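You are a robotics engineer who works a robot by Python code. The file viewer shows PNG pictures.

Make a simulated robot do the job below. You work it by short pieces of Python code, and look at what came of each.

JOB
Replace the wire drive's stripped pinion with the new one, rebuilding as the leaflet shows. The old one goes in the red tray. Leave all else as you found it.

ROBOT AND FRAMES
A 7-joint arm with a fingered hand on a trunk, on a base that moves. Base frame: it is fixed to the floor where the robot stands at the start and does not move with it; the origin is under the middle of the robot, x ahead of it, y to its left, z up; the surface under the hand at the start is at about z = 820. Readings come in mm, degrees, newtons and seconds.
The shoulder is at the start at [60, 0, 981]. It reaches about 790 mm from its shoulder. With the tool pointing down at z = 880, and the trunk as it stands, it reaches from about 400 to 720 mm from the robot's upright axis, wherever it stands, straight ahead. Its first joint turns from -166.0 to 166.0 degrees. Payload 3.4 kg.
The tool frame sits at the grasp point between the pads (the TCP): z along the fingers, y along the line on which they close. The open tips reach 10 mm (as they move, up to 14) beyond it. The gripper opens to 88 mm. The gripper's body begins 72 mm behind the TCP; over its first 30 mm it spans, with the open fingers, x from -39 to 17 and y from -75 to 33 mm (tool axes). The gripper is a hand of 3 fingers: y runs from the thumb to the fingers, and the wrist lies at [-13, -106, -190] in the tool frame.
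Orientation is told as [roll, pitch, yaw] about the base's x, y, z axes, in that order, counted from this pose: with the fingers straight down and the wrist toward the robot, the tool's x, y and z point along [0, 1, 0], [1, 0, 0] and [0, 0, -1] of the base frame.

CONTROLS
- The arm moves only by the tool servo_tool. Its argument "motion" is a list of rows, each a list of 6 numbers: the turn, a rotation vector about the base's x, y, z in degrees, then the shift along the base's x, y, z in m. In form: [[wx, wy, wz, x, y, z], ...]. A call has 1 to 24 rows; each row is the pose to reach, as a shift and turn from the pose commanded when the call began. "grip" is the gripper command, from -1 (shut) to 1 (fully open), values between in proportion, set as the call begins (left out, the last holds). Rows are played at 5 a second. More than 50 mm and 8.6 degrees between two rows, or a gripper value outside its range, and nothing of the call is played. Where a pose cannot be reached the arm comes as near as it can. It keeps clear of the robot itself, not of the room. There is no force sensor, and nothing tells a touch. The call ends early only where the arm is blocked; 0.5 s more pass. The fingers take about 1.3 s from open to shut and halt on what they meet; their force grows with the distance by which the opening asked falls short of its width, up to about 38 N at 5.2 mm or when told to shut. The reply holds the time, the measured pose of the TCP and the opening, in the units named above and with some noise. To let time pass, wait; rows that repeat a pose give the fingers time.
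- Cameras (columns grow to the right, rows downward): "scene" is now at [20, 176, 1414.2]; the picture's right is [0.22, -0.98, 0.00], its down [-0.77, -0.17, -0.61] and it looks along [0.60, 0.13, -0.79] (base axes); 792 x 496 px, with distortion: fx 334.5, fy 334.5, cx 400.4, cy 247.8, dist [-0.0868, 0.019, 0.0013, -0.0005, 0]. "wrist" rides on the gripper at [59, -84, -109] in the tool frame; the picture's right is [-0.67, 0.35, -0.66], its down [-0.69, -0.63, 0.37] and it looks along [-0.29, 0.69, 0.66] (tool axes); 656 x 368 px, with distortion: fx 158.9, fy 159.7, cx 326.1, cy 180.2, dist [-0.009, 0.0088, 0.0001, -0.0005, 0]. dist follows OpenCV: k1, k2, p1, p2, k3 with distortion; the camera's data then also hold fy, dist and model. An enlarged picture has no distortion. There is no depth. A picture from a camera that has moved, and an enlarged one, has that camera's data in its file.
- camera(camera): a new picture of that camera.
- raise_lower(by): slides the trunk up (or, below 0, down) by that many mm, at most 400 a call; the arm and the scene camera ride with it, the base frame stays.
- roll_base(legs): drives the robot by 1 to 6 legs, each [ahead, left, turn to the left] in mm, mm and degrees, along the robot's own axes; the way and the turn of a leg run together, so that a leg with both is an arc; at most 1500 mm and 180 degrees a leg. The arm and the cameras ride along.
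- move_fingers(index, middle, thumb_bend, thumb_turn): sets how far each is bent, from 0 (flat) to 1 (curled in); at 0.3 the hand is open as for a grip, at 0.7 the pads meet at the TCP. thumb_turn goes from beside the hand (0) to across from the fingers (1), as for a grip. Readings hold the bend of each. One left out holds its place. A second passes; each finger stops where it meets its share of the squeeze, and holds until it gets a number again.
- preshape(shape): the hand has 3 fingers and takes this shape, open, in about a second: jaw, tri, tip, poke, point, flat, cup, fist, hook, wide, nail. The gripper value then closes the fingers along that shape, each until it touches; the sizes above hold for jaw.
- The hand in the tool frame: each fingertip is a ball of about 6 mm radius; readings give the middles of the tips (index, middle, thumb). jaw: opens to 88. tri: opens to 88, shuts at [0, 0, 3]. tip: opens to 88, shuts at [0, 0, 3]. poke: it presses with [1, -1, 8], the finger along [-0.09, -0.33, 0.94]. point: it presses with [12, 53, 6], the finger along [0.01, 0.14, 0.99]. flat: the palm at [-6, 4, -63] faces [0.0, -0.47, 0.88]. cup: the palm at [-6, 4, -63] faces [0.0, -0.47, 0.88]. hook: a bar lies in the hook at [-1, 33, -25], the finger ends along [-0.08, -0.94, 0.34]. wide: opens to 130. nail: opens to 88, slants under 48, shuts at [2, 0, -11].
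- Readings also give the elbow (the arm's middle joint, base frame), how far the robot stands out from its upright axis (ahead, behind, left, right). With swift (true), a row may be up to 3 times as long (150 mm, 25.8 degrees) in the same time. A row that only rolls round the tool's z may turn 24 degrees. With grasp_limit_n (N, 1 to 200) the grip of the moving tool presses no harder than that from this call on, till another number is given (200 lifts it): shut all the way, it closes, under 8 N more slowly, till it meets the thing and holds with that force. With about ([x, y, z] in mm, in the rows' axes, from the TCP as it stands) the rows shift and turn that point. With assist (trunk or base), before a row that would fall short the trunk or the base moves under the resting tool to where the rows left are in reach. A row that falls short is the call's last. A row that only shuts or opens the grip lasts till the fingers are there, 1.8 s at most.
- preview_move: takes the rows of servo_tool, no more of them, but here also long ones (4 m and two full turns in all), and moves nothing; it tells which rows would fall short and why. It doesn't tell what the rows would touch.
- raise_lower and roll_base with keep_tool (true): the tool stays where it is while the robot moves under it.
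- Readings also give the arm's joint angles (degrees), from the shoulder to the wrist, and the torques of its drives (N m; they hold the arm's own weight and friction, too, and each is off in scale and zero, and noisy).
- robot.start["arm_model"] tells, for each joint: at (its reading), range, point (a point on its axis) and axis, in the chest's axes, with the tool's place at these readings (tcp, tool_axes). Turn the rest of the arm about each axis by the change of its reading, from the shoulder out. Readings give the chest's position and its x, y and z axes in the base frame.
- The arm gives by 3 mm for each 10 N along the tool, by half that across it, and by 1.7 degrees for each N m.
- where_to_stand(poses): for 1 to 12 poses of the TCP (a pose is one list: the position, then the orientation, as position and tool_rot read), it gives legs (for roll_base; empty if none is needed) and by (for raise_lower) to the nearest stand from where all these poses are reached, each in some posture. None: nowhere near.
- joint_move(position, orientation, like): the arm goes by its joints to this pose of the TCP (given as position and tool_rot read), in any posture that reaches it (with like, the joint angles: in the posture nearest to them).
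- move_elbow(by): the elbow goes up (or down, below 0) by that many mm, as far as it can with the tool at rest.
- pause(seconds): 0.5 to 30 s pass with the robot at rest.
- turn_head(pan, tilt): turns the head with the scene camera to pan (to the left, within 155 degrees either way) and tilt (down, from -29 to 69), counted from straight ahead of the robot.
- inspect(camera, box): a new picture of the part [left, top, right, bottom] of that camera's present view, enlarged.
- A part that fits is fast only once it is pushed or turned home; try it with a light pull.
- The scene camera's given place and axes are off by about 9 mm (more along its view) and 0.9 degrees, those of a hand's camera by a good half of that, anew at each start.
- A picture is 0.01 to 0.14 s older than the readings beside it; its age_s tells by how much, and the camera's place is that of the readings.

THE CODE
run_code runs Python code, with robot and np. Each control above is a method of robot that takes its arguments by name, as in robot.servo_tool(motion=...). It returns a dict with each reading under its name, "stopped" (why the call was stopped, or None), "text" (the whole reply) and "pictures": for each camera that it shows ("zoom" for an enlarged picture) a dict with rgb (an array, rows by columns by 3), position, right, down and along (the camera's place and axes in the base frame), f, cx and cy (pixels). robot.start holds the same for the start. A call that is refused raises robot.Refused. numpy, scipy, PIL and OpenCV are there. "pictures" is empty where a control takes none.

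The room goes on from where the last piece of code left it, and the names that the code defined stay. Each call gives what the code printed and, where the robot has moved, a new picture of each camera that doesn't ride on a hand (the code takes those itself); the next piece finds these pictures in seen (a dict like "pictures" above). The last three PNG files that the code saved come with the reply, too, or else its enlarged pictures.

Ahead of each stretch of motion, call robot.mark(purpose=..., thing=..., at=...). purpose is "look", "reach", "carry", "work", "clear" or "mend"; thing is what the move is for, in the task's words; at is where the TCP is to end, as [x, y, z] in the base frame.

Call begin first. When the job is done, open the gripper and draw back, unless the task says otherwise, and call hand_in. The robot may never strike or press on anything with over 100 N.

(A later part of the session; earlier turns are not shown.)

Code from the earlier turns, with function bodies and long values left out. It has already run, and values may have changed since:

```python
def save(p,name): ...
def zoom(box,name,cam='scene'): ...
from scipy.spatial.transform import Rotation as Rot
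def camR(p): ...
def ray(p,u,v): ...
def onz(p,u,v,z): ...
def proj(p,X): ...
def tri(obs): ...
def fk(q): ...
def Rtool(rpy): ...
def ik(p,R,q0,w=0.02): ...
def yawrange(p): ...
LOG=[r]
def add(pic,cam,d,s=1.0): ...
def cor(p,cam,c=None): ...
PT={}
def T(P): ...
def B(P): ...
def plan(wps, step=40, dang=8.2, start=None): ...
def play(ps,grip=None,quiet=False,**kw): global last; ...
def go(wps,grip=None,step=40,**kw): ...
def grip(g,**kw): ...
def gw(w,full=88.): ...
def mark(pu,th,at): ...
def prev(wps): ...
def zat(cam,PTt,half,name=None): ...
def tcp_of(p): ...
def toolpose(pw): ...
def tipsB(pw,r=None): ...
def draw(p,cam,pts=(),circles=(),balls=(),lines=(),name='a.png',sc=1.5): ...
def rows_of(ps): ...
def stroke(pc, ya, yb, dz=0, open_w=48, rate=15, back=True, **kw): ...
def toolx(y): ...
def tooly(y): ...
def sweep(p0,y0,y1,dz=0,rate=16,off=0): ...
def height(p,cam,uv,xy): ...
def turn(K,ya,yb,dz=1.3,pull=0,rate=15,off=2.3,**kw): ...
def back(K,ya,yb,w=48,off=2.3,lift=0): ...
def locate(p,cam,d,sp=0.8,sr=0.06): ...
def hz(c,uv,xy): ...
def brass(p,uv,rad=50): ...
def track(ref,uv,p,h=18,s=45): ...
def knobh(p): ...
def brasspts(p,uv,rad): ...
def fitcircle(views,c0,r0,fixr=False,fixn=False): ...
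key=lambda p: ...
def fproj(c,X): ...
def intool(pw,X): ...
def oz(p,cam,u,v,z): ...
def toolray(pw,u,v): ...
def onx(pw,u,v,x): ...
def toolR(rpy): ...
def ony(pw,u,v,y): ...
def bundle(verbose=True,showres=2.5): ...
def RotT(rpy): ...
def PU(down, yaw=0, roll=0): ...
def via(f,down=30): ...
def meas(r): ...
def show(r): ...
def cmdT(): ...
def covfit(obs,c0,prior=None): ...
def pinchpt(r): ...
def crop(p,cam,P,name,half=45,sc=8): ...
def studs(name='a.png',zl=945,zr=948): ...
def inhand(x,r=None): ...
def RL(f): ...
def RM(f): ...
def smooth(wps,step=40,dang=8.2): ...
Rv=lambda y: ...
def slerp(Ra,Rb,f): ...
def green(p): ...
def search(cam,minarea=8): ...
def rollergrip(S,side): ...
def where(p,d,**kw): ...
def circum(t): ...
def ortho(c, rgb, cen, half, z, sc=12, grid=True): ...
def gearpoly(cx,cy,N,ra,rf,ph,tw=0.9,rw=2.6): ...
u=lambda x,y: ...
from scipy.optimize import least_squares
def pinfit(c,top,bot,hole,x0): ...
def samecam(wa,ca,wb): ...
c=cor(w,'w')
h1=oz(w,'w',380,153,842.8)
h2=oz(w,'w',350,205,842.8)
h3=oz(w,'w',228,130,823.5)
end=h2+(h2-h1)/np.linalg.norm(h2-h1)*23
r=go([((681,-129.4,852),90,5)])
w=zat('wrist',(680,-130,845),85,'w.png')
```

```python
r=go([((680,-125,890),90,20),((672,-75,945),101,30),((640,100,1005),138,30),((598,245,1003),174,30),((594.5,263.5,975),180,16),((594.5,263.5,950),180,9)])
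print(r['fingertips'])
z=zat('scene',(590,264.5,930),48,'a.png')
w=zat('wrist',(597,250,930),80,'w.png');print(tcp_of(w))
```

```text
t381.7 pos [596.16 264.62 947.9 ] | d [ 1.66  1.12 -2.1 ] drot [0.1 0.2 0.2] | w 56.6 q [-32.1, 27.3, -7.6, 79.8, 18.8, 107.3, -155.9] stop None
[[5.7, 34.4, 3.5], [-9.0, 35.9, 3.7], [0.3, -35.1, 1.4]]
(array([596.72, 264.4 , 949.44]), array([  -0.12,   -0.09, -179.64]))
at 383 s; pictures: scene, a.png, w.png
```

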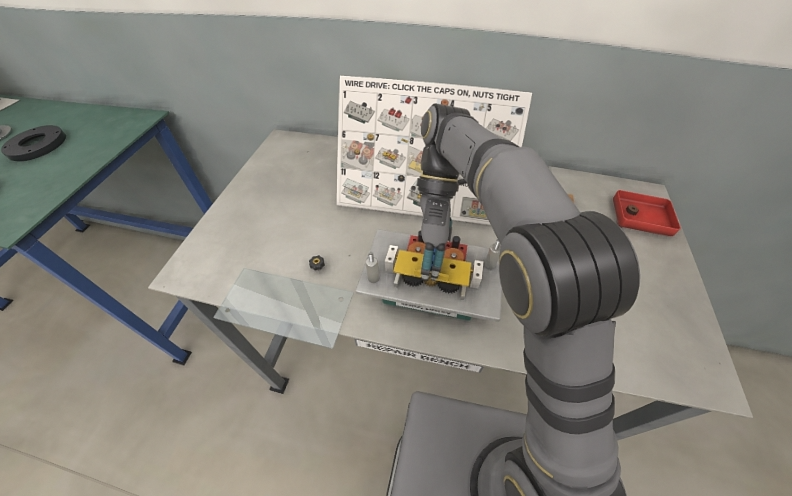

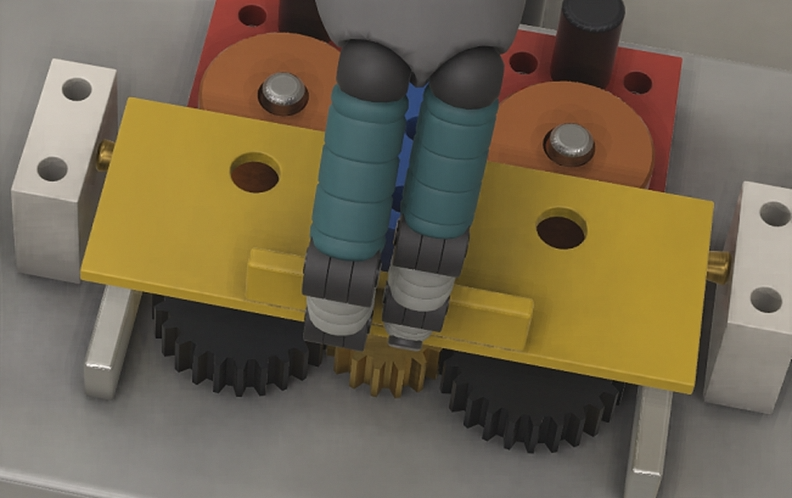

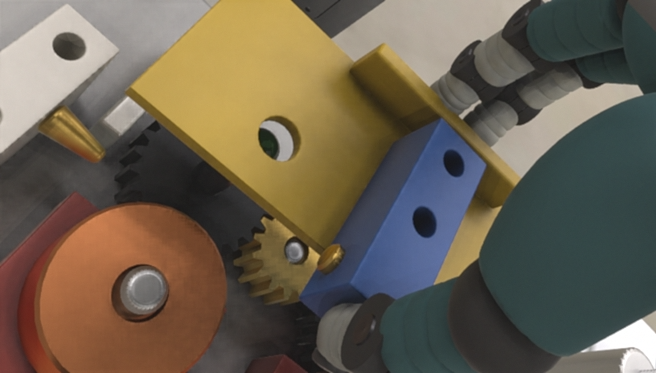

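```python
t,cw=where(w,{'opinR':(146,288),'wh1':(69,46),'pin':(295.5,249.5)},sp=1.2,sr=0.1)
PM={'hL':(0,34,0),'hR':(0,-34,0),'FL':(-35.2,65.9,0),'FR':(-35.2,-65.9,0),'BL':(13.8,65.9,0),'BR':(13.8,-65.9,0)}
def rigid(model,views,x0):
    def res(x):
        R=Rot.from_euler('xyz',x[3:],degrees=True)
        return np.concatenate([wt*(proj(c,B(x[:3]+R.apply(model[k])))[0]-uv) for c,d,wt in views for k,uv in d.items()])
    s=least_squares(res,np.array(x0,float));return s.x,s.fun
x,f_=rigid(PM,[(cor(z,'s'),{'hL':(255.5,172.5),'hR':(561.5,228.5),'FL':(82,270),'FR':(695,388),'BL':(128,98),'BR':(713,201)},1),(cw,{'hR':(279,138.5),'BR':(126,92)},0.6)],[597,264,933,0,0,0])
print(x,f_)
R=Rot.from_euler('xyz',x[3:],degrees=True)
print([x[:3]+R.apply((0,s*34,-4)) for s in (1,-1)])
```

```text
locate [-0.09 -0.54 -0.58  0.07  0.01 -0.15] [-0.91  0.78  2.22 -1.88 -1.61  1.24]
 TCP by picture [596.82 263.8  949.96]
[599.79 263.98 935.58   1.59   1.39   0.96] [-0.07 -1.76  0.38 -1.87 -2.18  1.66  1.   -0.66 -0.96 -0.19 -0.18  2.47 -2.32  0.47 -0.66 -1.96]
[array([599.15, 298.07, 932.53]), array([600.24, 230.11, 930.64])]
at 383 s; pictures: none, as the robot has not moved
```

```python
def corr(C,Cn,rv,tcp=None):
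    p,R=cmdT();dR=Rot.from_euler('xyz',rv,degrees=True);tcp=p if tcp is None else tcp
    return p+(np.array(Cn)-C)+dR.apply(tcp-C)-(tcp-C),dR*R
p1,R1=corr(np.array([599.6,264.05,931.6]),(597.2,264.55,926.0),(-1.3,-1.0,-0.95),t);print(p1)
r=go([(p1,R1,3)])
z=zat('scene',(590,264.5,930),48,'a.png')
w=zat('wrist',(597,250,930),80,'w.png');print(tcp_of(w))
```

```text
[591.78 264.47 944.35]
t385.7 pos [592.2  264.08 942.4 ] | d [ 0.41 -0.39 -1.95] drot [-0.19  0.5  -0.05] | w 56.6 q [-32.9, 26.5, -7.8, 81.9, 18.2, 105.3, -154.1] stop None
(array([593.18, 264.12, 942.97]), array([  1.49,   0.7 , 178.94]))
at 387 s; pictures: scene, a.png, w.png
```

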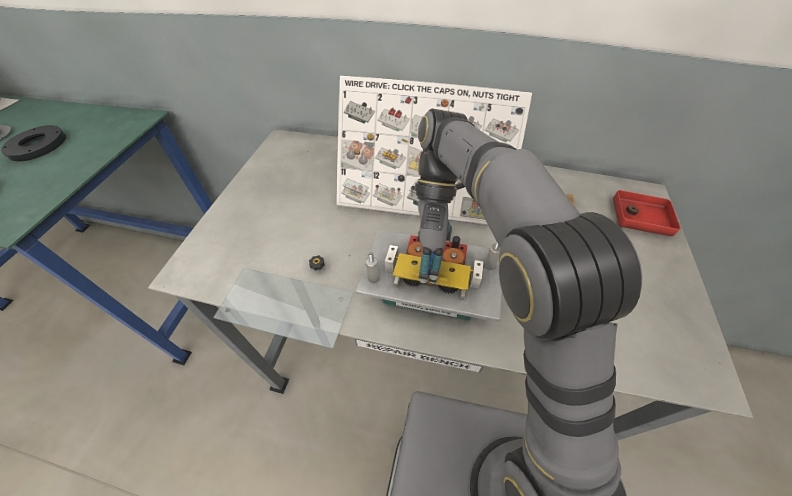

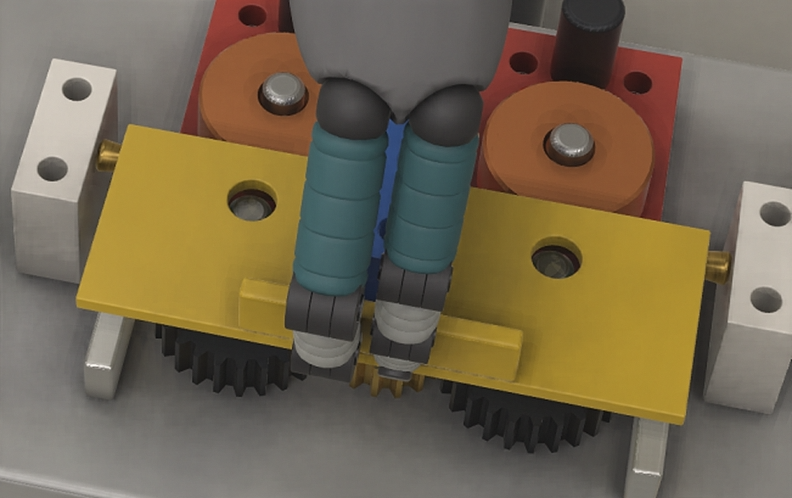

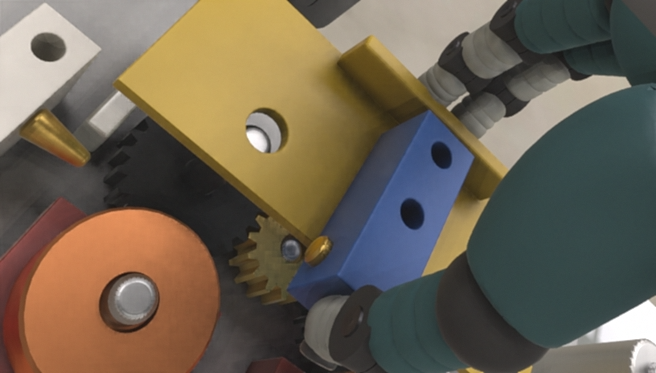

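```python
t,cw=where(w,{'opinR':(133,298),'wh1':(48,47),'pin':(292.5,247)},sp=1.2,sr=0.1)
x,f_=rigid(PM,[(cor(z,'s'),{'hL':(252,201),'hR':(556.5,258),'FL':(77,298),'FR':(686,417),'BL':(128,125),'BR':(709,232)},1),(cw,{'hR':(267.5,130),'BR':(115,82)},0.6)],[597,264,933,0,0,0])
print(x,f_)
R=Rot.from_euler('xyz',x[3:],degrees=True)
print([x[:3]+R.apply((0,s*34,-4)) for s in (1,-1)])
e=np.array([597.2,264.55])-x[:2]
if np.linalg.norm(e)<1.8:
    p2=p1+np.r_[0.8*e,0]
    r=go([((p2[0],p2[1],935),R1,3.2)])
    z=zat('scene',(590,264.5,920),48,'a.png')
    w=zat('wrist',(597,250,920),80,'w.png');print(tcp_of(w))
```

```text
locate [ 0.54 -0.11 -0.33  0.08  0.03 -0.11] [ 0.53  0.24  1.04 -1.85 -2.01  2.06]
 TCP by picture [593.14 264.32 943.57]
[596.21 263.95 929.59  -0.1    1.52  -0.51] [ 0.14 -1.94  0.33 -2.04 -2.59  0.66  0.58  0.48 -1.13  1.17  0.51  1.39 -2.22  0.05 -1.05 -1.5 ]
[array([596.4 , 297.94, 925.53]), array([595.81, 229.94, 925.66])]
t389.6 pos [593.4  264.17 935.3 ] | d [ 0.82 -0.78  0.3 ] drot [-0.19  0.4  -0.05] | w 56.6 q [-32.8, 27.0, -7.6, 82.7, 18.1, 104.0, -154.4] stop None
(array([593.98, 264.57, 933.13]), array([  1.46,   0.75, 179.05]))
at 391 s; pictures: scene, a.png, w.png
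```

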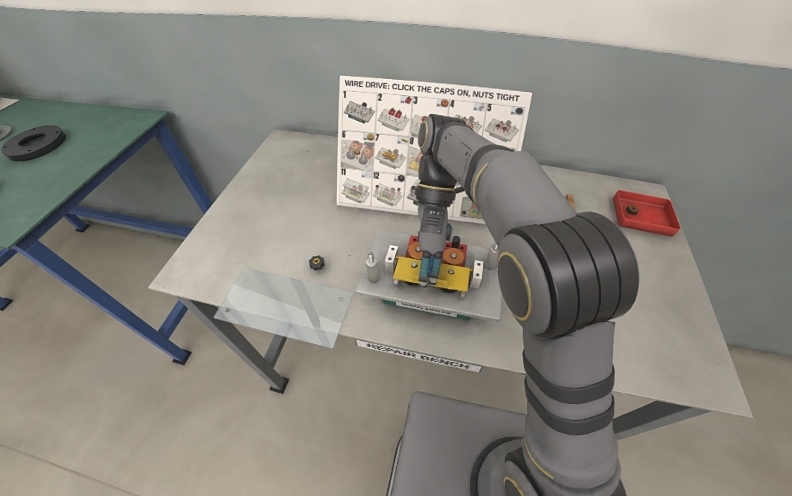

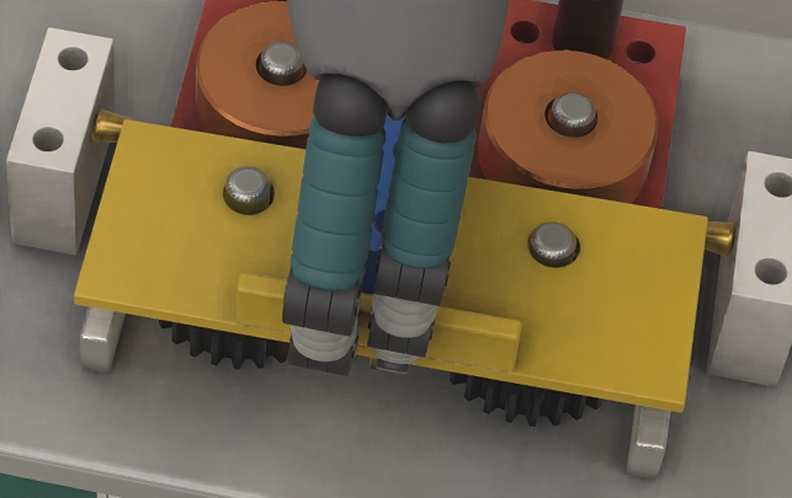

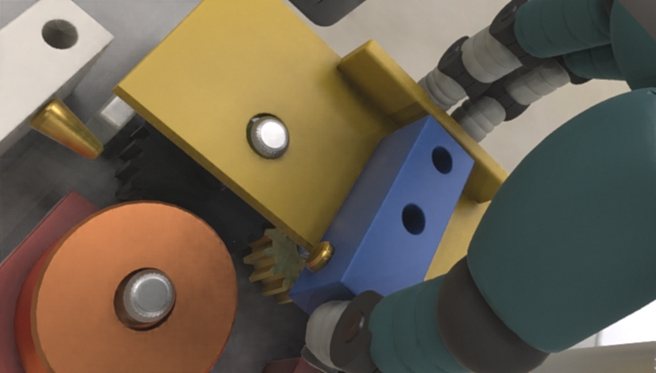

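```python
r=go([((p2[0],p2[1],912.3),R1,4)])
z=zat('scene',(590,264.5,900),48,'a.png')
w=zat('wrist',(597,250,905),80,'w.png');print(tcp_of(w))
```

```text
t394.3 pos [593.25 265.06 911.9 ] | d [ 0.68  0.11 -0.4 ] drot [-0.09  0.5  -0.15] | w 56.8 q [-32.5, 28.5, -7.3, 84.8, 17.9, 100.6, -155.5] stop None
(array([594.19, 265.08, 911.6 ]), array([  1.38,   0.76, 178.94]))
at 395 s; pictures: scene, a.png, w.png
```

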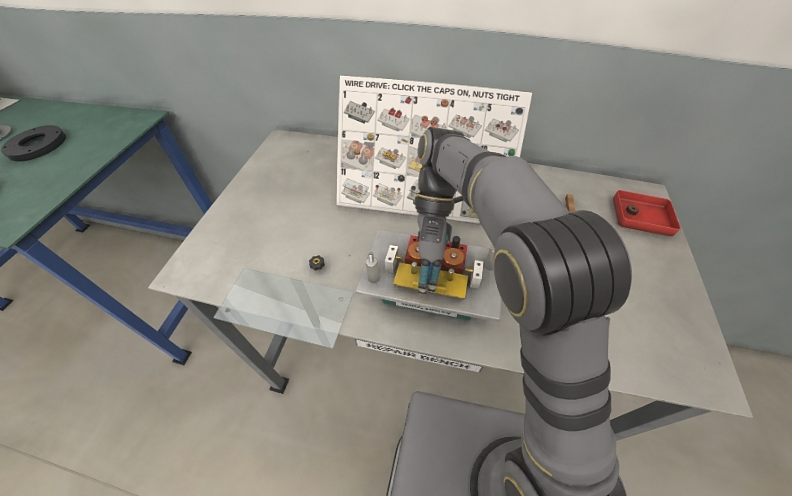

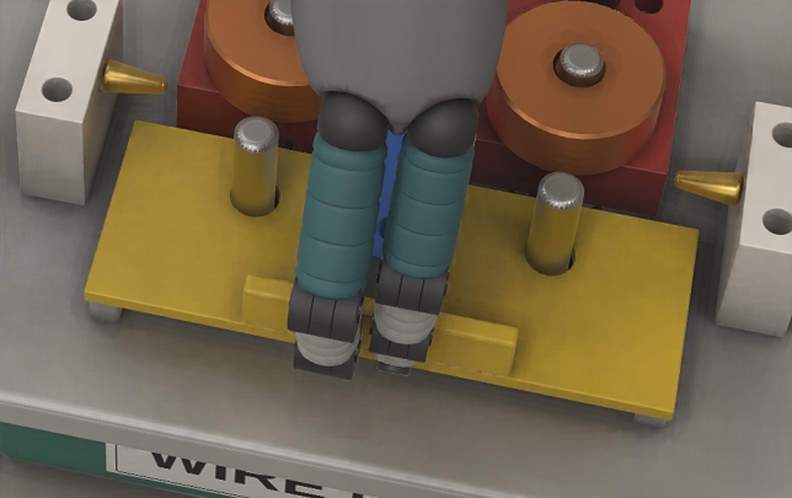

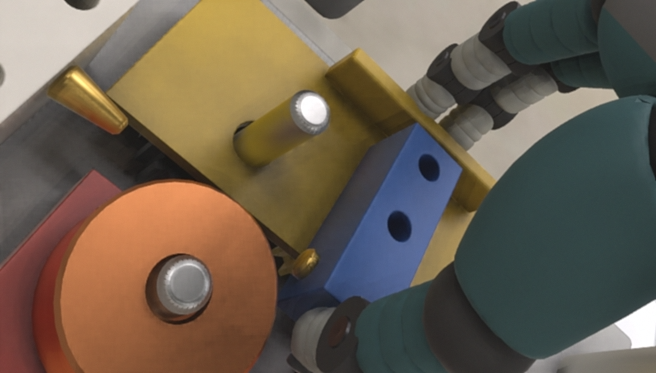

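```python
mark('clear','yellow plate with blue guide',(600,225,985))
r=grip(gw(73))
r=go([((593,264.5,935),180,12),((596,255,965),177,22),((605,205,995),163,35)])
z=zat('scene',(595,264.5,905),46,'a.png')
for i,l in enumerate(LOG):
    if 215<l['clock']<292:
        p,R=meas(l);print(i,l['clock'],p,np.round(R.as_euler('xyz',degrees=True),0),l['width'],l['fingertips'])
```

```text
t396.4 pos [593.15 265.04 912.3 ] | d [0.58 0.09 0.  ] drot [-0.09  0.5  -0.15] | w 72.7 q [-32.5, 28.5, -7.3, 84.8, 17.9, 100.6, -155.4] stop None
 tips [[4.8, 42.1, 2.6], [-8.8, 42.8, 3.3], [-1.0, -42.6, 2.9]] bend [0.37, 0.37, 0.37, 0.98]
t398.2 pos [603.04 202.12 995.  ] | d [-1.96 -2.88  0.  ] drot [0.24 0.45 0.2 ] | w 72.8 q [-23.5, 19.8, -11.2, 82.5, 22.4, 110.8, -149.6] stop None
76 217.9 [771.7  -23.62 891.1 ] [ -0.  -0. 100.] 0.0 [[5.0, -3.0, -0.4], [-8.4, -1.0, 0.9], [-0.7, 7.6, -2.5]]
77 228.1 [595.79 231.23 945.6 ] [-0. -0. 90.] 36.1 [[5.1, 24.0, 2.1], [-9.2, 24.5, 3.6], [0.4, -24.7, 1.4]]
78 229.5 [595.49 231.89 926.3 ] [-0. -0. 90.] 36.1 [[5.4, 23.0, 3.4], [-9.2, 24.5, 3.6], [0.4, -24.7, 1.4]]
79 231.1 [595.25 231.45 926.3 ] [-0. -0. 90.] 18.4 [[5.7, 12.7, 3.8], [-10.2, 13.3, 3.6], [0.0, -16.7, 1.9]]
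80 232.5 [596.37 230.21 933.5 ] [-0. -0. 90.] 16.9 [[5.7, 14.7, 3.2], [-10.2, 13.3, 3.6], [1.2, -14.7, 1.9]]
81 233.6 [595.14 229.   942.9 ] [-0. -0. 90.] 16.8 [[6.3, 12.8, 2.8], [-8.1, 12.8, 2.9], [-0.7, -16.6, 2.3]]
82 236.7 [652.45 -20.35 839.  ] [-0. -0. 90.] 17.2 [[6.3, 12.8, 2.8], [-8.1, 12.8, 2.9], [1.2, -16.7, 1.9]]
83 238.0 [651.48 -19.39 831.2 ] [-0. -0. 90.] 17.2 [[4.7, 11.6, 2.6], [-8.1, 12.8, 2.9], [1.2, -16.7, 1.9]]
84 241.0 [649.63 -10.47 899.4 ] [-0. -0. 88.] 43.9 [[5.2, 28.3, 2.8], [-9.1, 28.0, 3.8], [0.2, -29.1, 2.8]]
85 244.4 [592.53 302.02 932.9 ] [ 0.  0. 47.] 43.9 [[5.2, 28.3, 2.8], [-9.1, 28.0, 3.8], [0.2, -29.1, 2.8]]
86 246.2 [592.79 302.97 914.2 ] [ 0.  0. 47.] 43.8 [[5.2, 28.3, 2.8], [-9.1, 28.0, 3.8], [-0.5, -27.8, 2.3]]
87 247.7 [592.36 303.11 914.1 ] [-0. -0. 47.] 33.1 [[5.2, 20.3, 3.5], [-8.8, 23.7, 2.8], [0.0, -23.8, 1.8]]
88 249.3 [593.1  302.31 931.6 ] [-0. -0. 47.] 32.1 [[5.0, 20.1, 3.0], [-8.8, 23.7, 2.8], [0.0, -21.8, 1.5]]
89 250.4 [591.56 303.69 914.9 ] [-0. -0. 47.] 32.1 [[5.0, 20.1, 3.0], [-8.8, 23.7, 2.8], [0.0, -21.8, 1.5]]
90 252.3 [594.03 301.55 914.5 ] [-0. -0. 51.] 40.6 [[6.3, 25.0, 2.9], [-8.9, 26.6, 2.5], [1.1, -26.1, 2.1]]
91 253.7 [593.91 301.03 914.3 ] [-0. -0. 51.] 32.9 [[5.5, 21.5, 3.3], [-9.0, 22.9, 3.1], [1.0, -24.2, 2.9]]
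92 255.7 [597.28 301.47 947.6 ] [-0. -0. 51.] 32.3 [[5.3, 21.1, 3.5], [-9.2, 23.0, 4.1], [0.3, -23.5, 3.2]]
93 259.5 [771.31  29.5  841.8 ] [ 0. -0. 63.] 32.5 [[5.3, 21.1, 3.5], [-9.2, 23.2, 2.9], [0.3, -23.5, 3.2]]
94 260.6 [770.77  30.32 836.5 ] [ 0. -0. 63.] 32.8 [[5.3, 21.1, 3.5], [-9.2, 23.2, 2.9], [0.3, -23.5, 3.2]]
95 263.0 [767.12  34.69 889.  ] [-0. -0. 55.] 46.3 [[4.7, 29.0, 2.7], [-10.0, 29.3, 4.2], [0.0, -31.5, 3.5]]
96 266.7 [597.81 228.82 931.3 ] [ -0.  -0. -46.] 40.9 [[4.8, 26.4, 3.6], [-10.5, 25.8, 4.2], [0.0, -28.2, 1.7]]
97 268.0 [598.25 227.98 914.1 ] [ -0.  -0. -46.] 40.9 [[4.8, 26.4, 3.6], [-10.5, 25.8, 4.2], [0.0, -28.2, 1.7]]
98 269.3 [598.44 228.01 913.6 ] [ -0.  -0. -46.] 32.7 [[5.5, 19.8, 2.7], [-9.0, 19.7, 2.4], [0.0, -27.1, 2.2]]
99 271.4 [595.66 227.66 948.9 ] [ -0.  -0. -46.] 30.6 [[5.4, 20.3, 4.1], [-7.8, 18.8, 2.9], [0.0, -26.4, 2.7]]
100 274.9 [770.17 -49.2  841.3 ] [-0. -0. 33.] 29.9 [[5.4, 20.3, 4.1], [-7.8, 18.8, 2.9], [0.0, -26.4, 2.7]]
101 275.9 [769.99 -49.33 836.4 ] [-0. -0. 33.] 29.9 [[5.4, 20.3, 4.1], [-7.8, 18.8, 2.9], [0.0, -26.4, 2.7]]
102 278.7 [767.53 -47.29 891.2 ] [-0. -0. 42.] 48.3 [[6.2, 29.2, 4.0], [-9.0, 29.6, 3.6], [0.6, -31.4, 2.5]]
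103 283.7 [593.78 264.94 935.7 ] [  -0.   -0. -180.] 76.1 [[4.7, 42.9, 3.8], [-9.2, 43.9, 2.5], [-0.4, -44.6, 3.3]]
104 285.2 [594.74 263.98 912.2 ] [  -0.   -0. -180.] 76.1 [[4.7, 42.9, 3.8], [-9.2, 43.9, 2.5], [-0.4, -44.6, 3.3]]
105 290.4 [594.43 264.04 912.3 ] [  -0.   -0. -180.] 59.4 [[4.7, 35.4, 3.6], [-8.6, 34.9, 3.0], [0.0, -35.1, 3.0]]
at 398 s; pictures: scene, a.png
```

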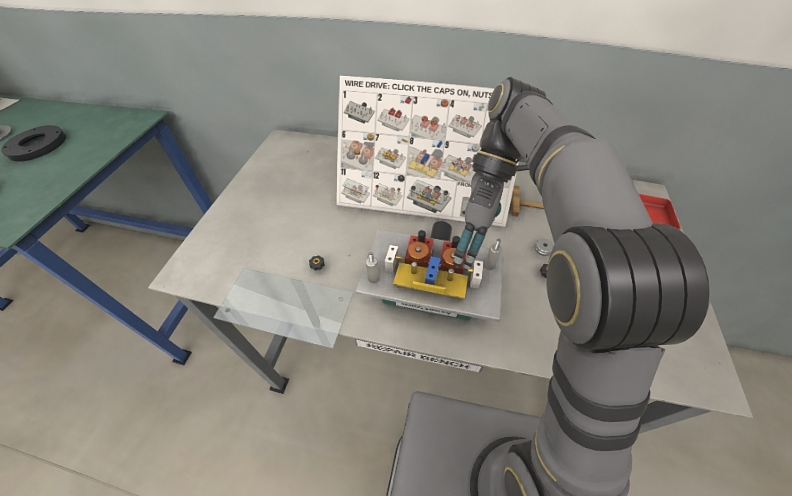

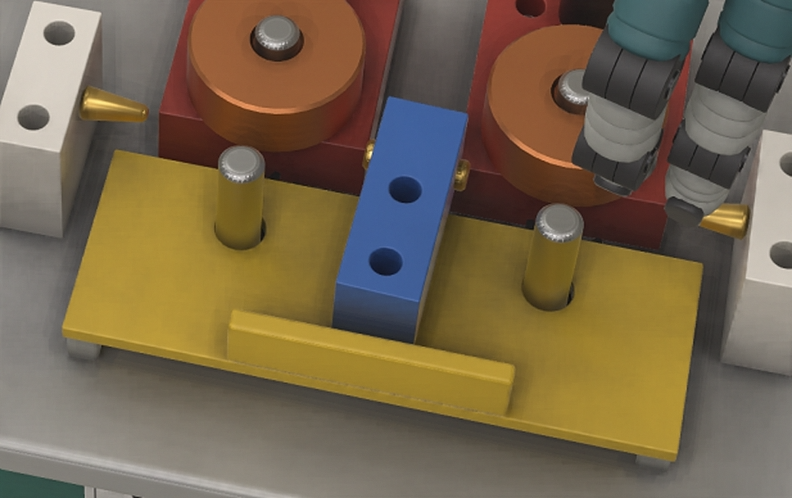

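```python
for uv,zz in (((63,329),898.9),((677,456),898.9),((116,151),898.9),((703,264),898.9),((385,261),918.2),((405,189),918.2),((389,97),918.2),((467,114),918.2),((335,284),918.2),((420,301),918.2)): print(oz(z,'s',*uv,zz))
zr=zat('scene',(770,0,835),32,'a.png')
wr=robot.camera(camera='wrist')['pictures']['wrist'];save(wr,'w.png')
zl=zoom([440,140,530,196],'b.png')
```

```text
[563.31 329.89 898.9 ]
[561.02 198.63 898.9 ]
[611.38 329.2  898.9 ]
[609.72 198.03 898.9 ]
[582.6  264.75 918.2 ]
[601.65 263.61 918.2 ]
[625.08 270.96 918.2 ]
[624.21 253.64 918.2 ]
[574.69 273.96 918.2 ]
[574.4  256.03 918.2 ]
at 398 s; pictures: a.png, w.png, b.png
```

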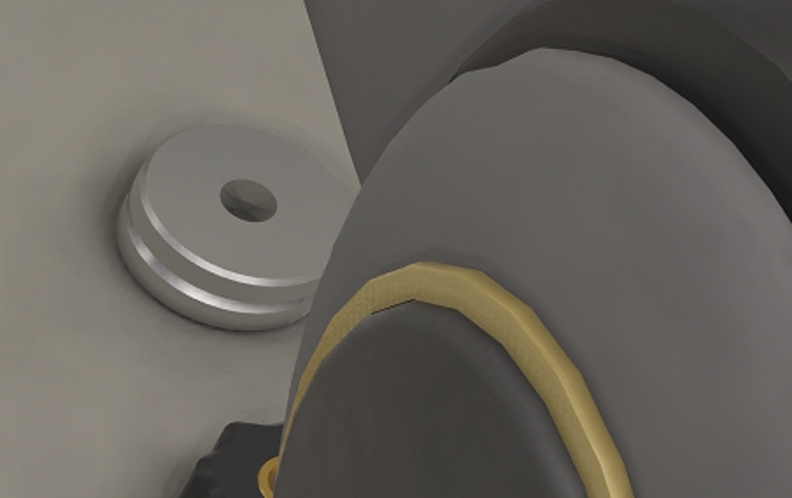

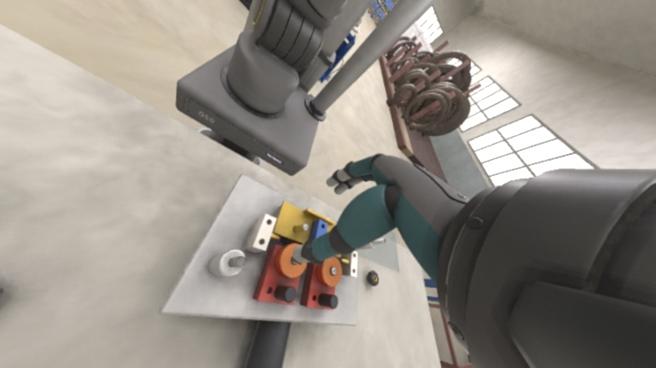

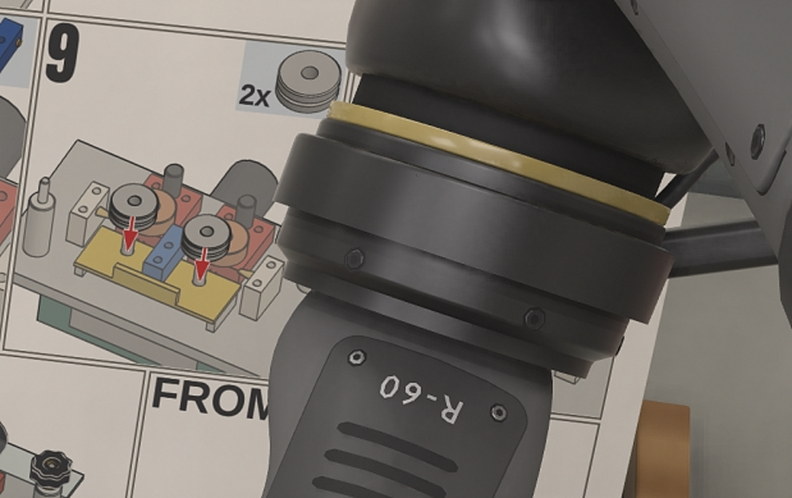

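```python
RL=oz(zr,'s',248.5,200,835.6);print(RL,[oz(zr,'s',*u,835.6) for u in ((220,195),(277,206))])
y=65
G=RL+1.7*np.array(toolx(y))+0.0*np.array(tooly(y));G[2]=834.3
mark('reach','steel roller',G)
r=go([((690,95,985),115,38),((765,35,895),70,35),((G[0],G[1],865),y,18),((G[0],G[1],851),y,8)],grip=gw(48))
w=zat('wrist',RL,65,'w.png');print(tcp_of(w),G)
```

```text
[775.72  27.16 835.6 ] [array([775.8 ,  32.43, 835.6 ]), array([775.38,  21.91, 835.6 ])]
t402.4 pos [775.52  27.24 851.5 ] | d [ 1.34 -0.63  0.5 ] drot [ 0.24 -0.44 -0.  ] | w 47.4 q [-1.8, 40.4, -28.7, 83.0, 60.4, 71.1, -112.4] stop None
(array([775.87,  25.78, 850.94]), array([-0.23, -0.29, 65.06])) [774.18  27.88 834.3 ]
at 402 s; pictures: scene, w.png
```

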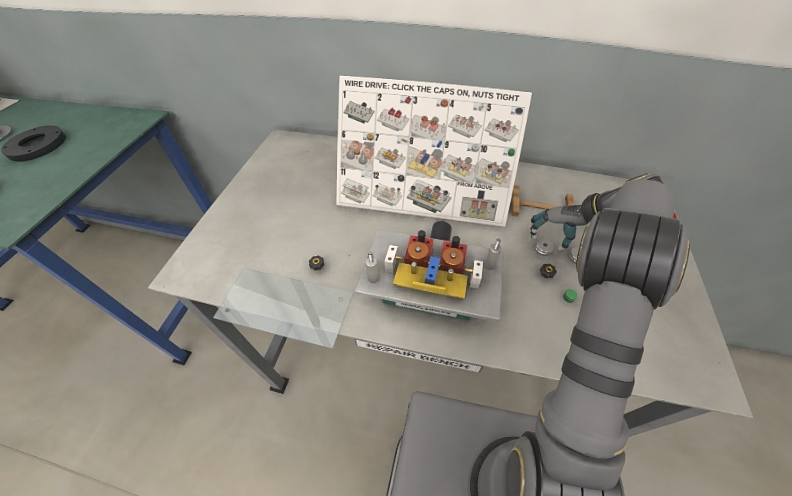

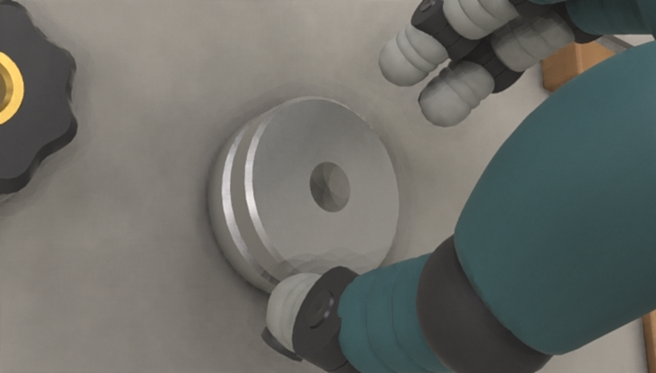

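```python
def pick(w,uv,ztop,G,y,zg,want=(-1.3,-0.3),lim=10,gain=0.8):
    P=oz(w,'w',*uv,ztop);it=intool(w,P);print(P,it)
    d=np.array(want)-it[:2]
    assert np.linalg.norm(d)<3.5
    G2=G-gain*(d[0]*np.array(toolx(y))+d[1]*np.array(tooly(y)));G2[2]=zg
    go([(G2,y,6)]);r=grip(-1,grasp_limit_n=lim);return G2
G2=pick(w,(330,187),835.6,G,65,834.3)
w=zat('wrist',RL,55,'w.png');print(tcp_of(w))
```

```text
[775.67  26.93 835.6 ] [ 0.73  0.89 15.35]
t403.5 pos [774.67  28.12 833.7 ] | d [ 1.56 -1.31 -0.6 ] drot [ 0.24 -0.44 -0.  ] | w 47.4 q [-1.6, 41.6, -27.7, 84.3, 61.3, 69.2, -114.3] stop None
t404.8 pos [774.82  27.84 833.6 ] | d [ 1.71 -1.59 -0.7 ] drot [ 0.24 -0.44 -0.  ] | w 33.1 q [-1.5, 41.7, -27.7, 84.3, 61.4, 69.2, -114.3] stop None
 tips [[5.4, 22.3, 3.4], [-8.9, 22.6, 3.4], [0.3, -24.0, 2.1]] bend [0.55, 0.55, 0.55, 1.0]
(array([773.8 ,  28.18, 833.76]), array([-0.24, -0.3 , 65.06]))
at 405 s; pictures: scene, w.png
```

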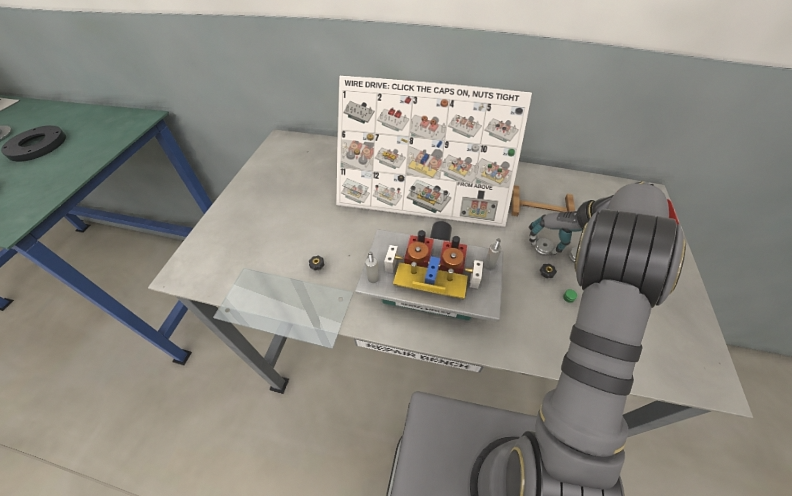

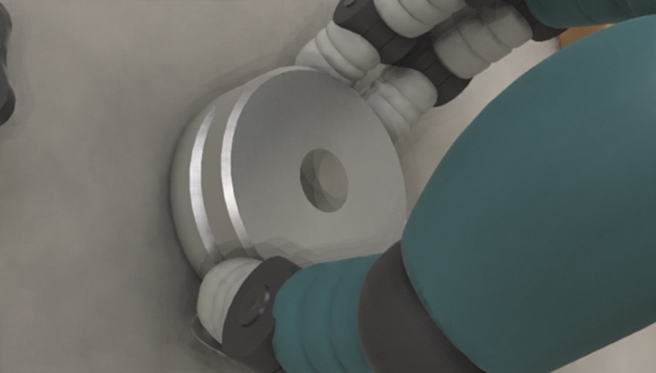

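```python
P=oz(w,'w',324,180.5,835.6);IT=intool(w,P);print(IT)
SHL=np.array([597.2,298.55,924.3]);SHR=np.array([597.15,230.55,924.2])
y=51
K=SHL-IT[0]*np.array(toolx(y))-IT[1]*np.array(tooly(y));print(K)
mark('carry','steel roller',(K[0],K[1],913.8))
r=go([((G2[0],G2[1],850),65,8),((765,45,915),64,33),((700,140,1000),58,38),((612,275,985),52,35),((K[0]-0.5,K[1],962),y,18),((K[0]-0.5,K[1],946),y,8)])
print(r['fingertips'])
w=zat('wrist',(605,290,925),80,'w.png');print(tcp_of(w))
z=zat('scene',(597,298,930),30,'a.png')
c=cor(w,'w')
for n in ('shL','opinL','wl1','wl2','shR','bl1x','bl2x'): print(n,proj(c,PT[n]))
```

```text
[-1.53  0.51 -1.8 ]
[595.69 299.11 924.3 ]
t409.1 pos [593.22 297.78 945.8 ] | d [-1.97 -1.34 -0.2 ] drot [ 0.11 -0.34  0.3 ] | w 33.7 q [-37.0, -11.1, -7.4, 127.6, 23.4, 30.4, -38.8] stop None
[[5.4, 22.3, 3.4], [-8.9, 21.9, 3.5], [0.3, -24.0, 2.1]]
(array([595.06, 297.83, 945.25]), array([-0.26, -0.21, 51.29]))
shL [[298.23 154.24]]
opinL [[390.   159.46]]
wl1 [[284.28   5.24]]
wl2 [[343.06  16.  ]]
shR [[330.52 455.75]]
bl1x [[252.21 303.69]]
bl2x [[315.32 291.82]]
at 409 s; pictures: scene, w.png, a.png
```

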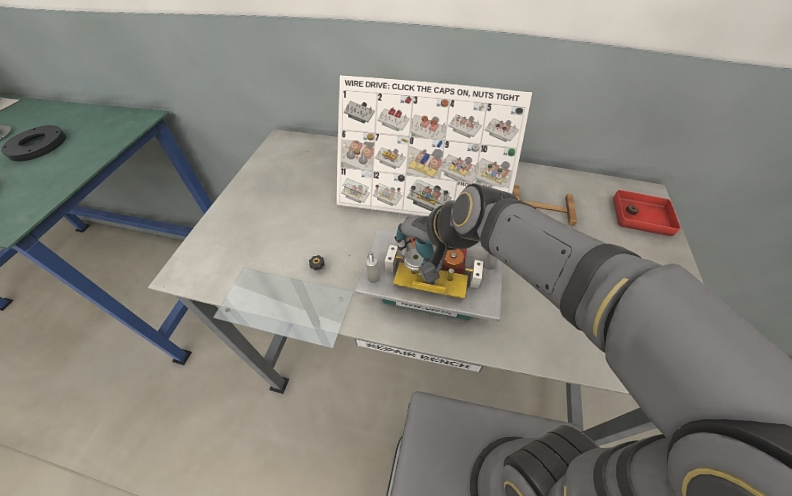

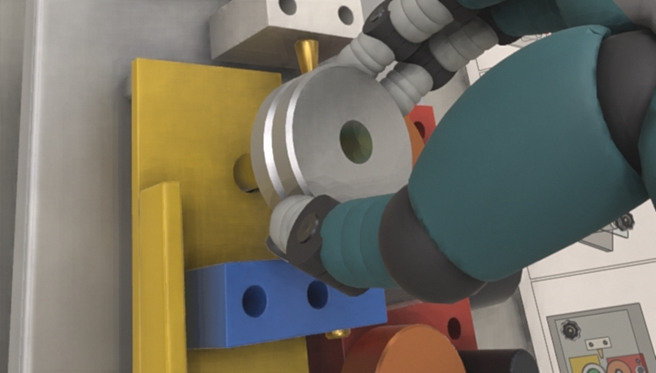

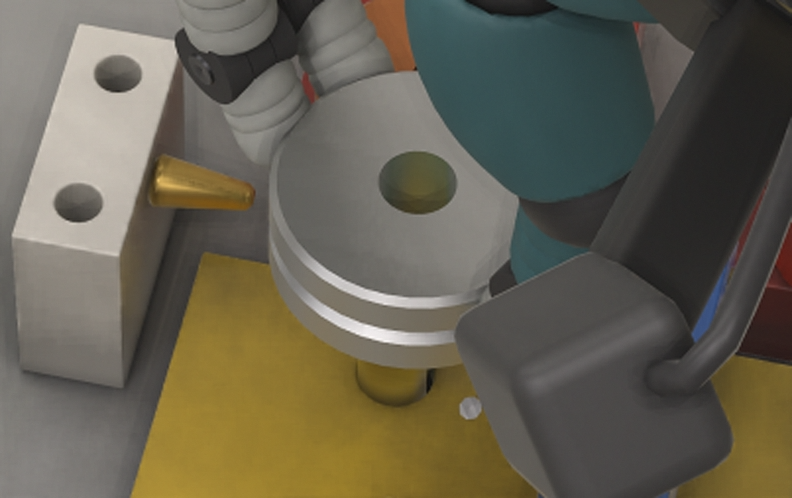

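```python
PT['bl1x']=B(np.array([582.6,264.75,918.2]));PT['bl2x']=B(np.array([601.65,263.61,918.2]))
t,cw=where(w,{'wl1':(287,5),'wl2':(346,14.5),'bl1x':(254,301),'bl2x':(317,295)},sp=1.2,sr=0.1)
for zz in (946.3,947.3,948.3): print(oz(z,'s',417.5,182.5,zz),T(onz(cw,356,142,zz)))
print(tri([(cor(z,'s'),417.5,182.5),(cw,356,142)]))
draw(z,'s',circles=[((597.2,298.55,947.3),5.3),((597.2,298.55,947.3),18.6),((597.2,298.55,931.3),20),((597.2,298.55,945.8),20)],name='a.png')
```

```text
locate [-0.88  0.26 -0.61  0.01  0.01 -0.02] [ 0.48 -0.67 -0.12  0.6  -0.41  0.42 -0.03 -0.3 ]
 TCP by picture [594.05 297.5  944.98]
[596.1  296.14 946.3 ] [596.52 296.46 946.3 ]
[595.36 296.03 947.3 ] [595.59 296.23 947.3 ]
[594.63 295.91 948.3 ] [594.67 296.   948.3 ]
(array([633.98, 197.06, 948.7 ]), [np.float64(0.025181854495379206), np.float64(0.025181854495456336)])
at 409 s; pictures: a.png
```

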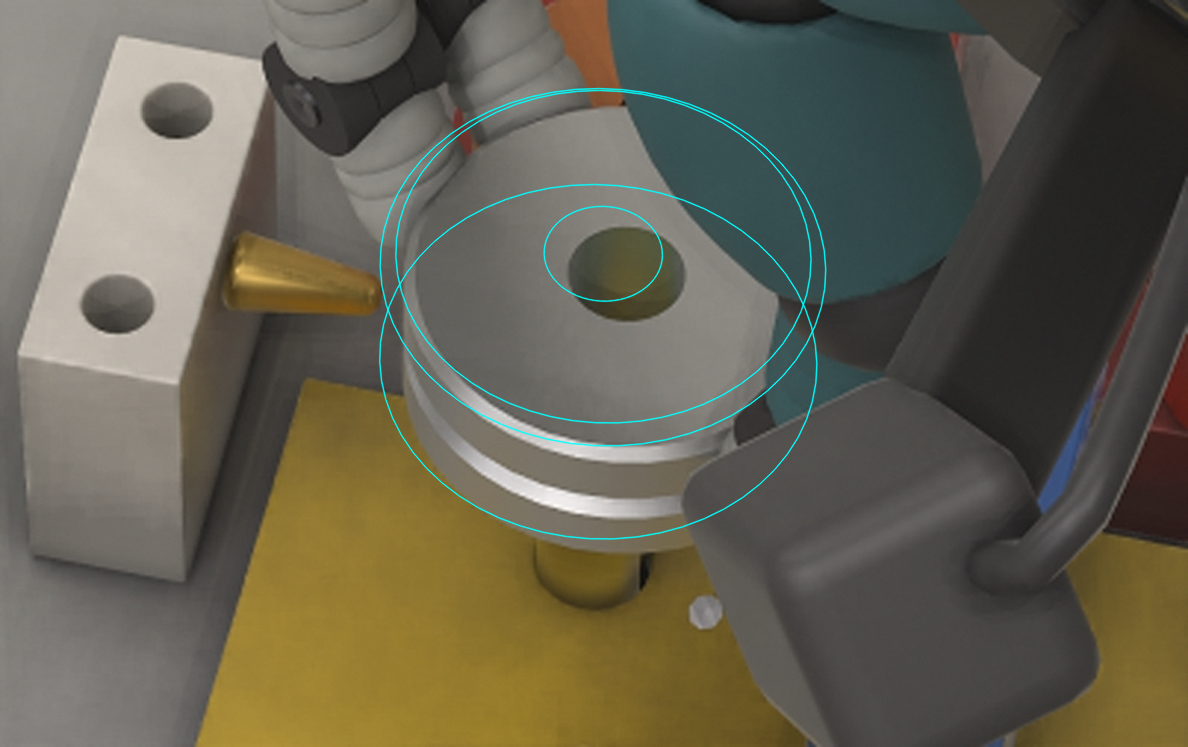

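```python
p,_=cmdT();K1=p+np.array([1.4,2.3,0]);K1[2]=940.3
r=go([(K1,51,3)])
w=zat('wrist',(605,290,925),80,'w.png');print(tcp_of(w))
z=zat('scene',(597,298,930),30,'t.jpg')
zt=940.3-0.5+1.8
draw(z,'s',circles=[((597.2,298.55,zt),5.3),((597.2,298.55,zt-16),19.7)],name='a.png')
```

```text
t410.1 pos [596.15 299.06 940.  ] | d [-0.44 -2.35 -0.3 ] drot [ 0.11 -0.34  0.3 ] | w 33.7 q [-37.3, -10.0, -7.6, 127.6, 24.3, 29.3, -39.7] stop None
(array([596.58, 301.38, 938.68]), array([-0.15, -0.3 , 51.35]))
at 410 s; pictures: scene, w.png, a.png
```

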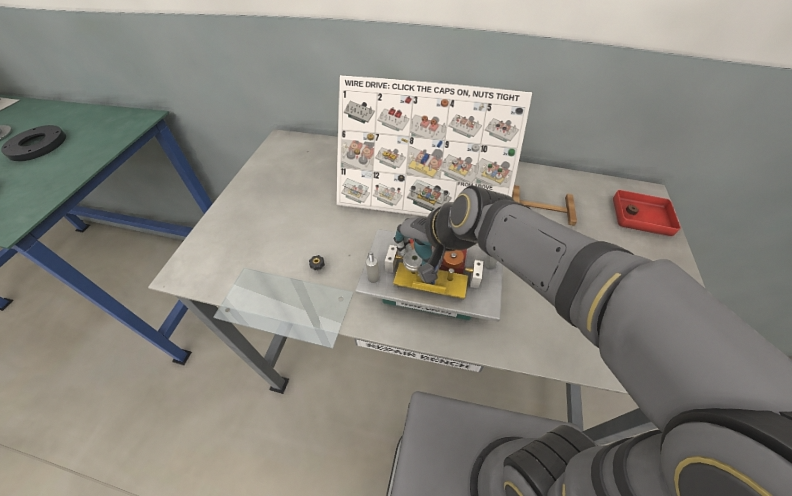

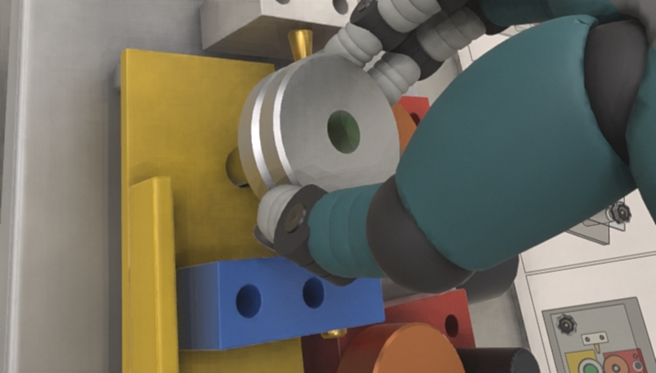

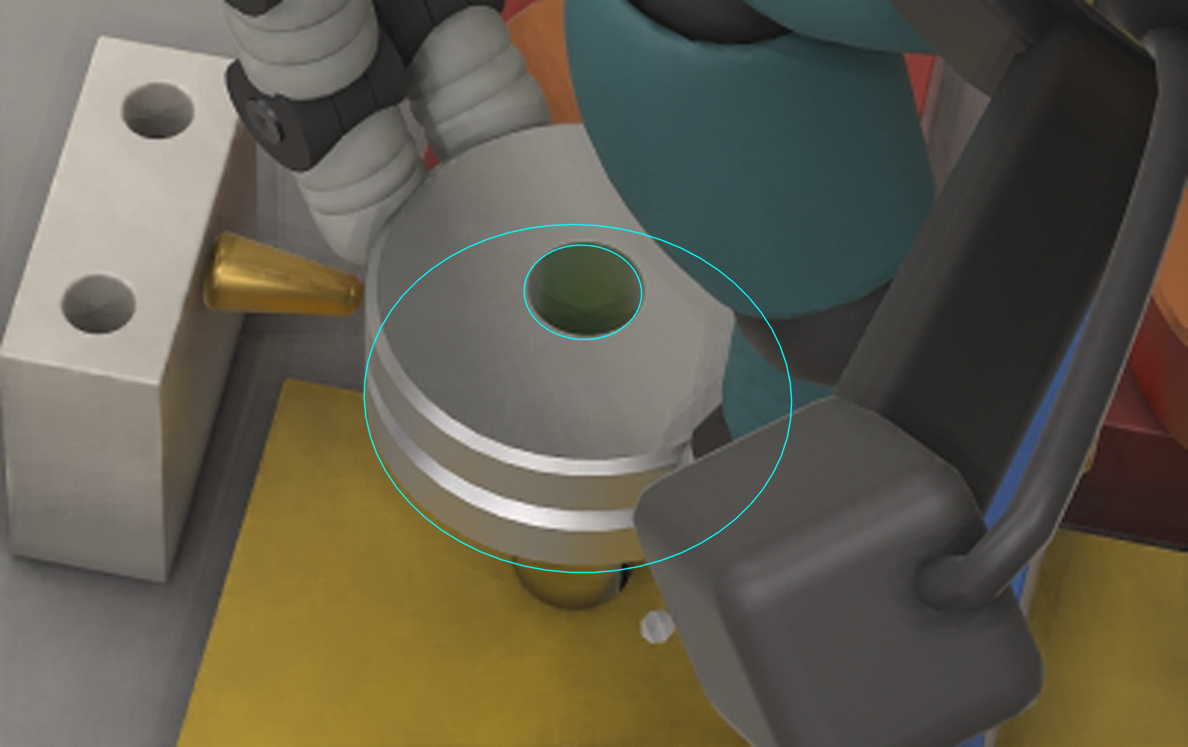

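```python
K1[0]-=0.6
r=go([((K1[0],K1[1],931),51,3.1)])
print(r['fingertips'])
z=zat('scene',(597,298,925),30,'t.jpg')
zt=931-0.5+1.8
draw(z,'s',circles=[((597.2,298.55,zt),5.3),((597.2,298.55,zt-16),19.7)],name='a.png')
```

```text
t411.2 pos [596.17 301.49 930.5 ] | d [ 0.17  0.08 -0.5 ] drot [ 0.11 -0.34  0.3 ] | w 33.8 q [-37.7, -9.0, -8.0, 128.4, 25.7, 27.7, -41.1] stop None
[[5.4, 22.3, 3.4], [-8.9, 21.9, 3.5], [-0.4, -24.8, 2.3]]
at 411 s; pictures: scene, a.png
```

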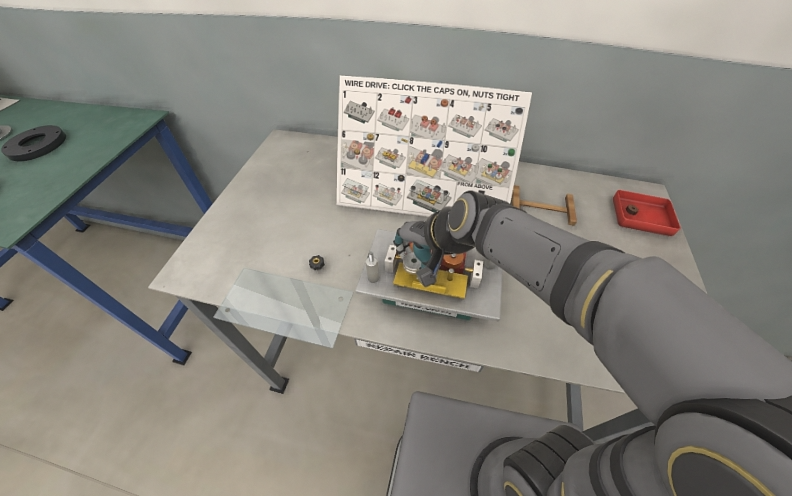

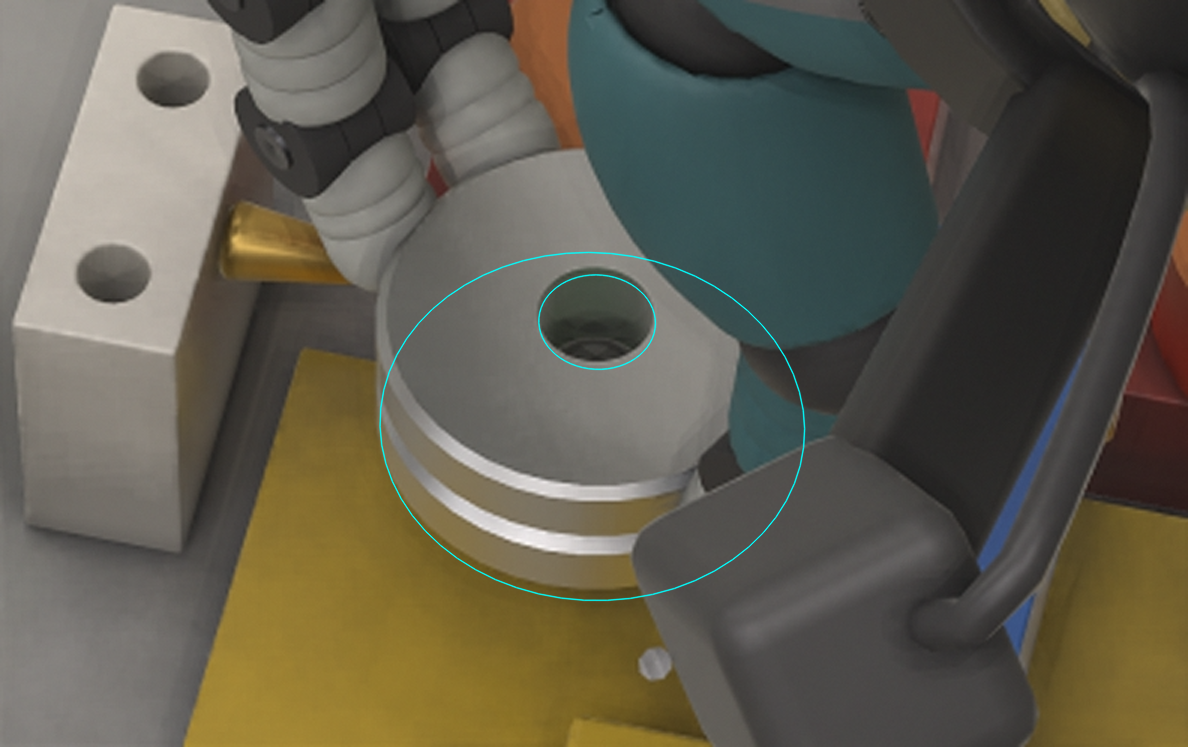

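```python
r=go([((K1[0]-0.3,K1[1]-0.3,913.0),51,4)])
print(r['fingertips'])
z=zat('scene',(597,298,915),30,'t.jpg')
draw(z,'s',circles=[((597.2,298.55,915.2),5.3),((597.2,298.55,899),19.7)],name='a.png')
```

```text
t412.8 pos [596.08 301.38 913.5 ] | d [0.39 0.27 0.5 ] drot [ 0.03 -0.28  0.3 ] | w 33.8 q [-38.6, -7.3, -8.9, 130.2, 29.1, 24.6, -44.9] stop None
[[5.4, 22.3, 3.4], [-8.9, 21.9, 3.5], [-0.4, -24.3, 1.9]]
at 413 s; pictures: scene, a.png
```

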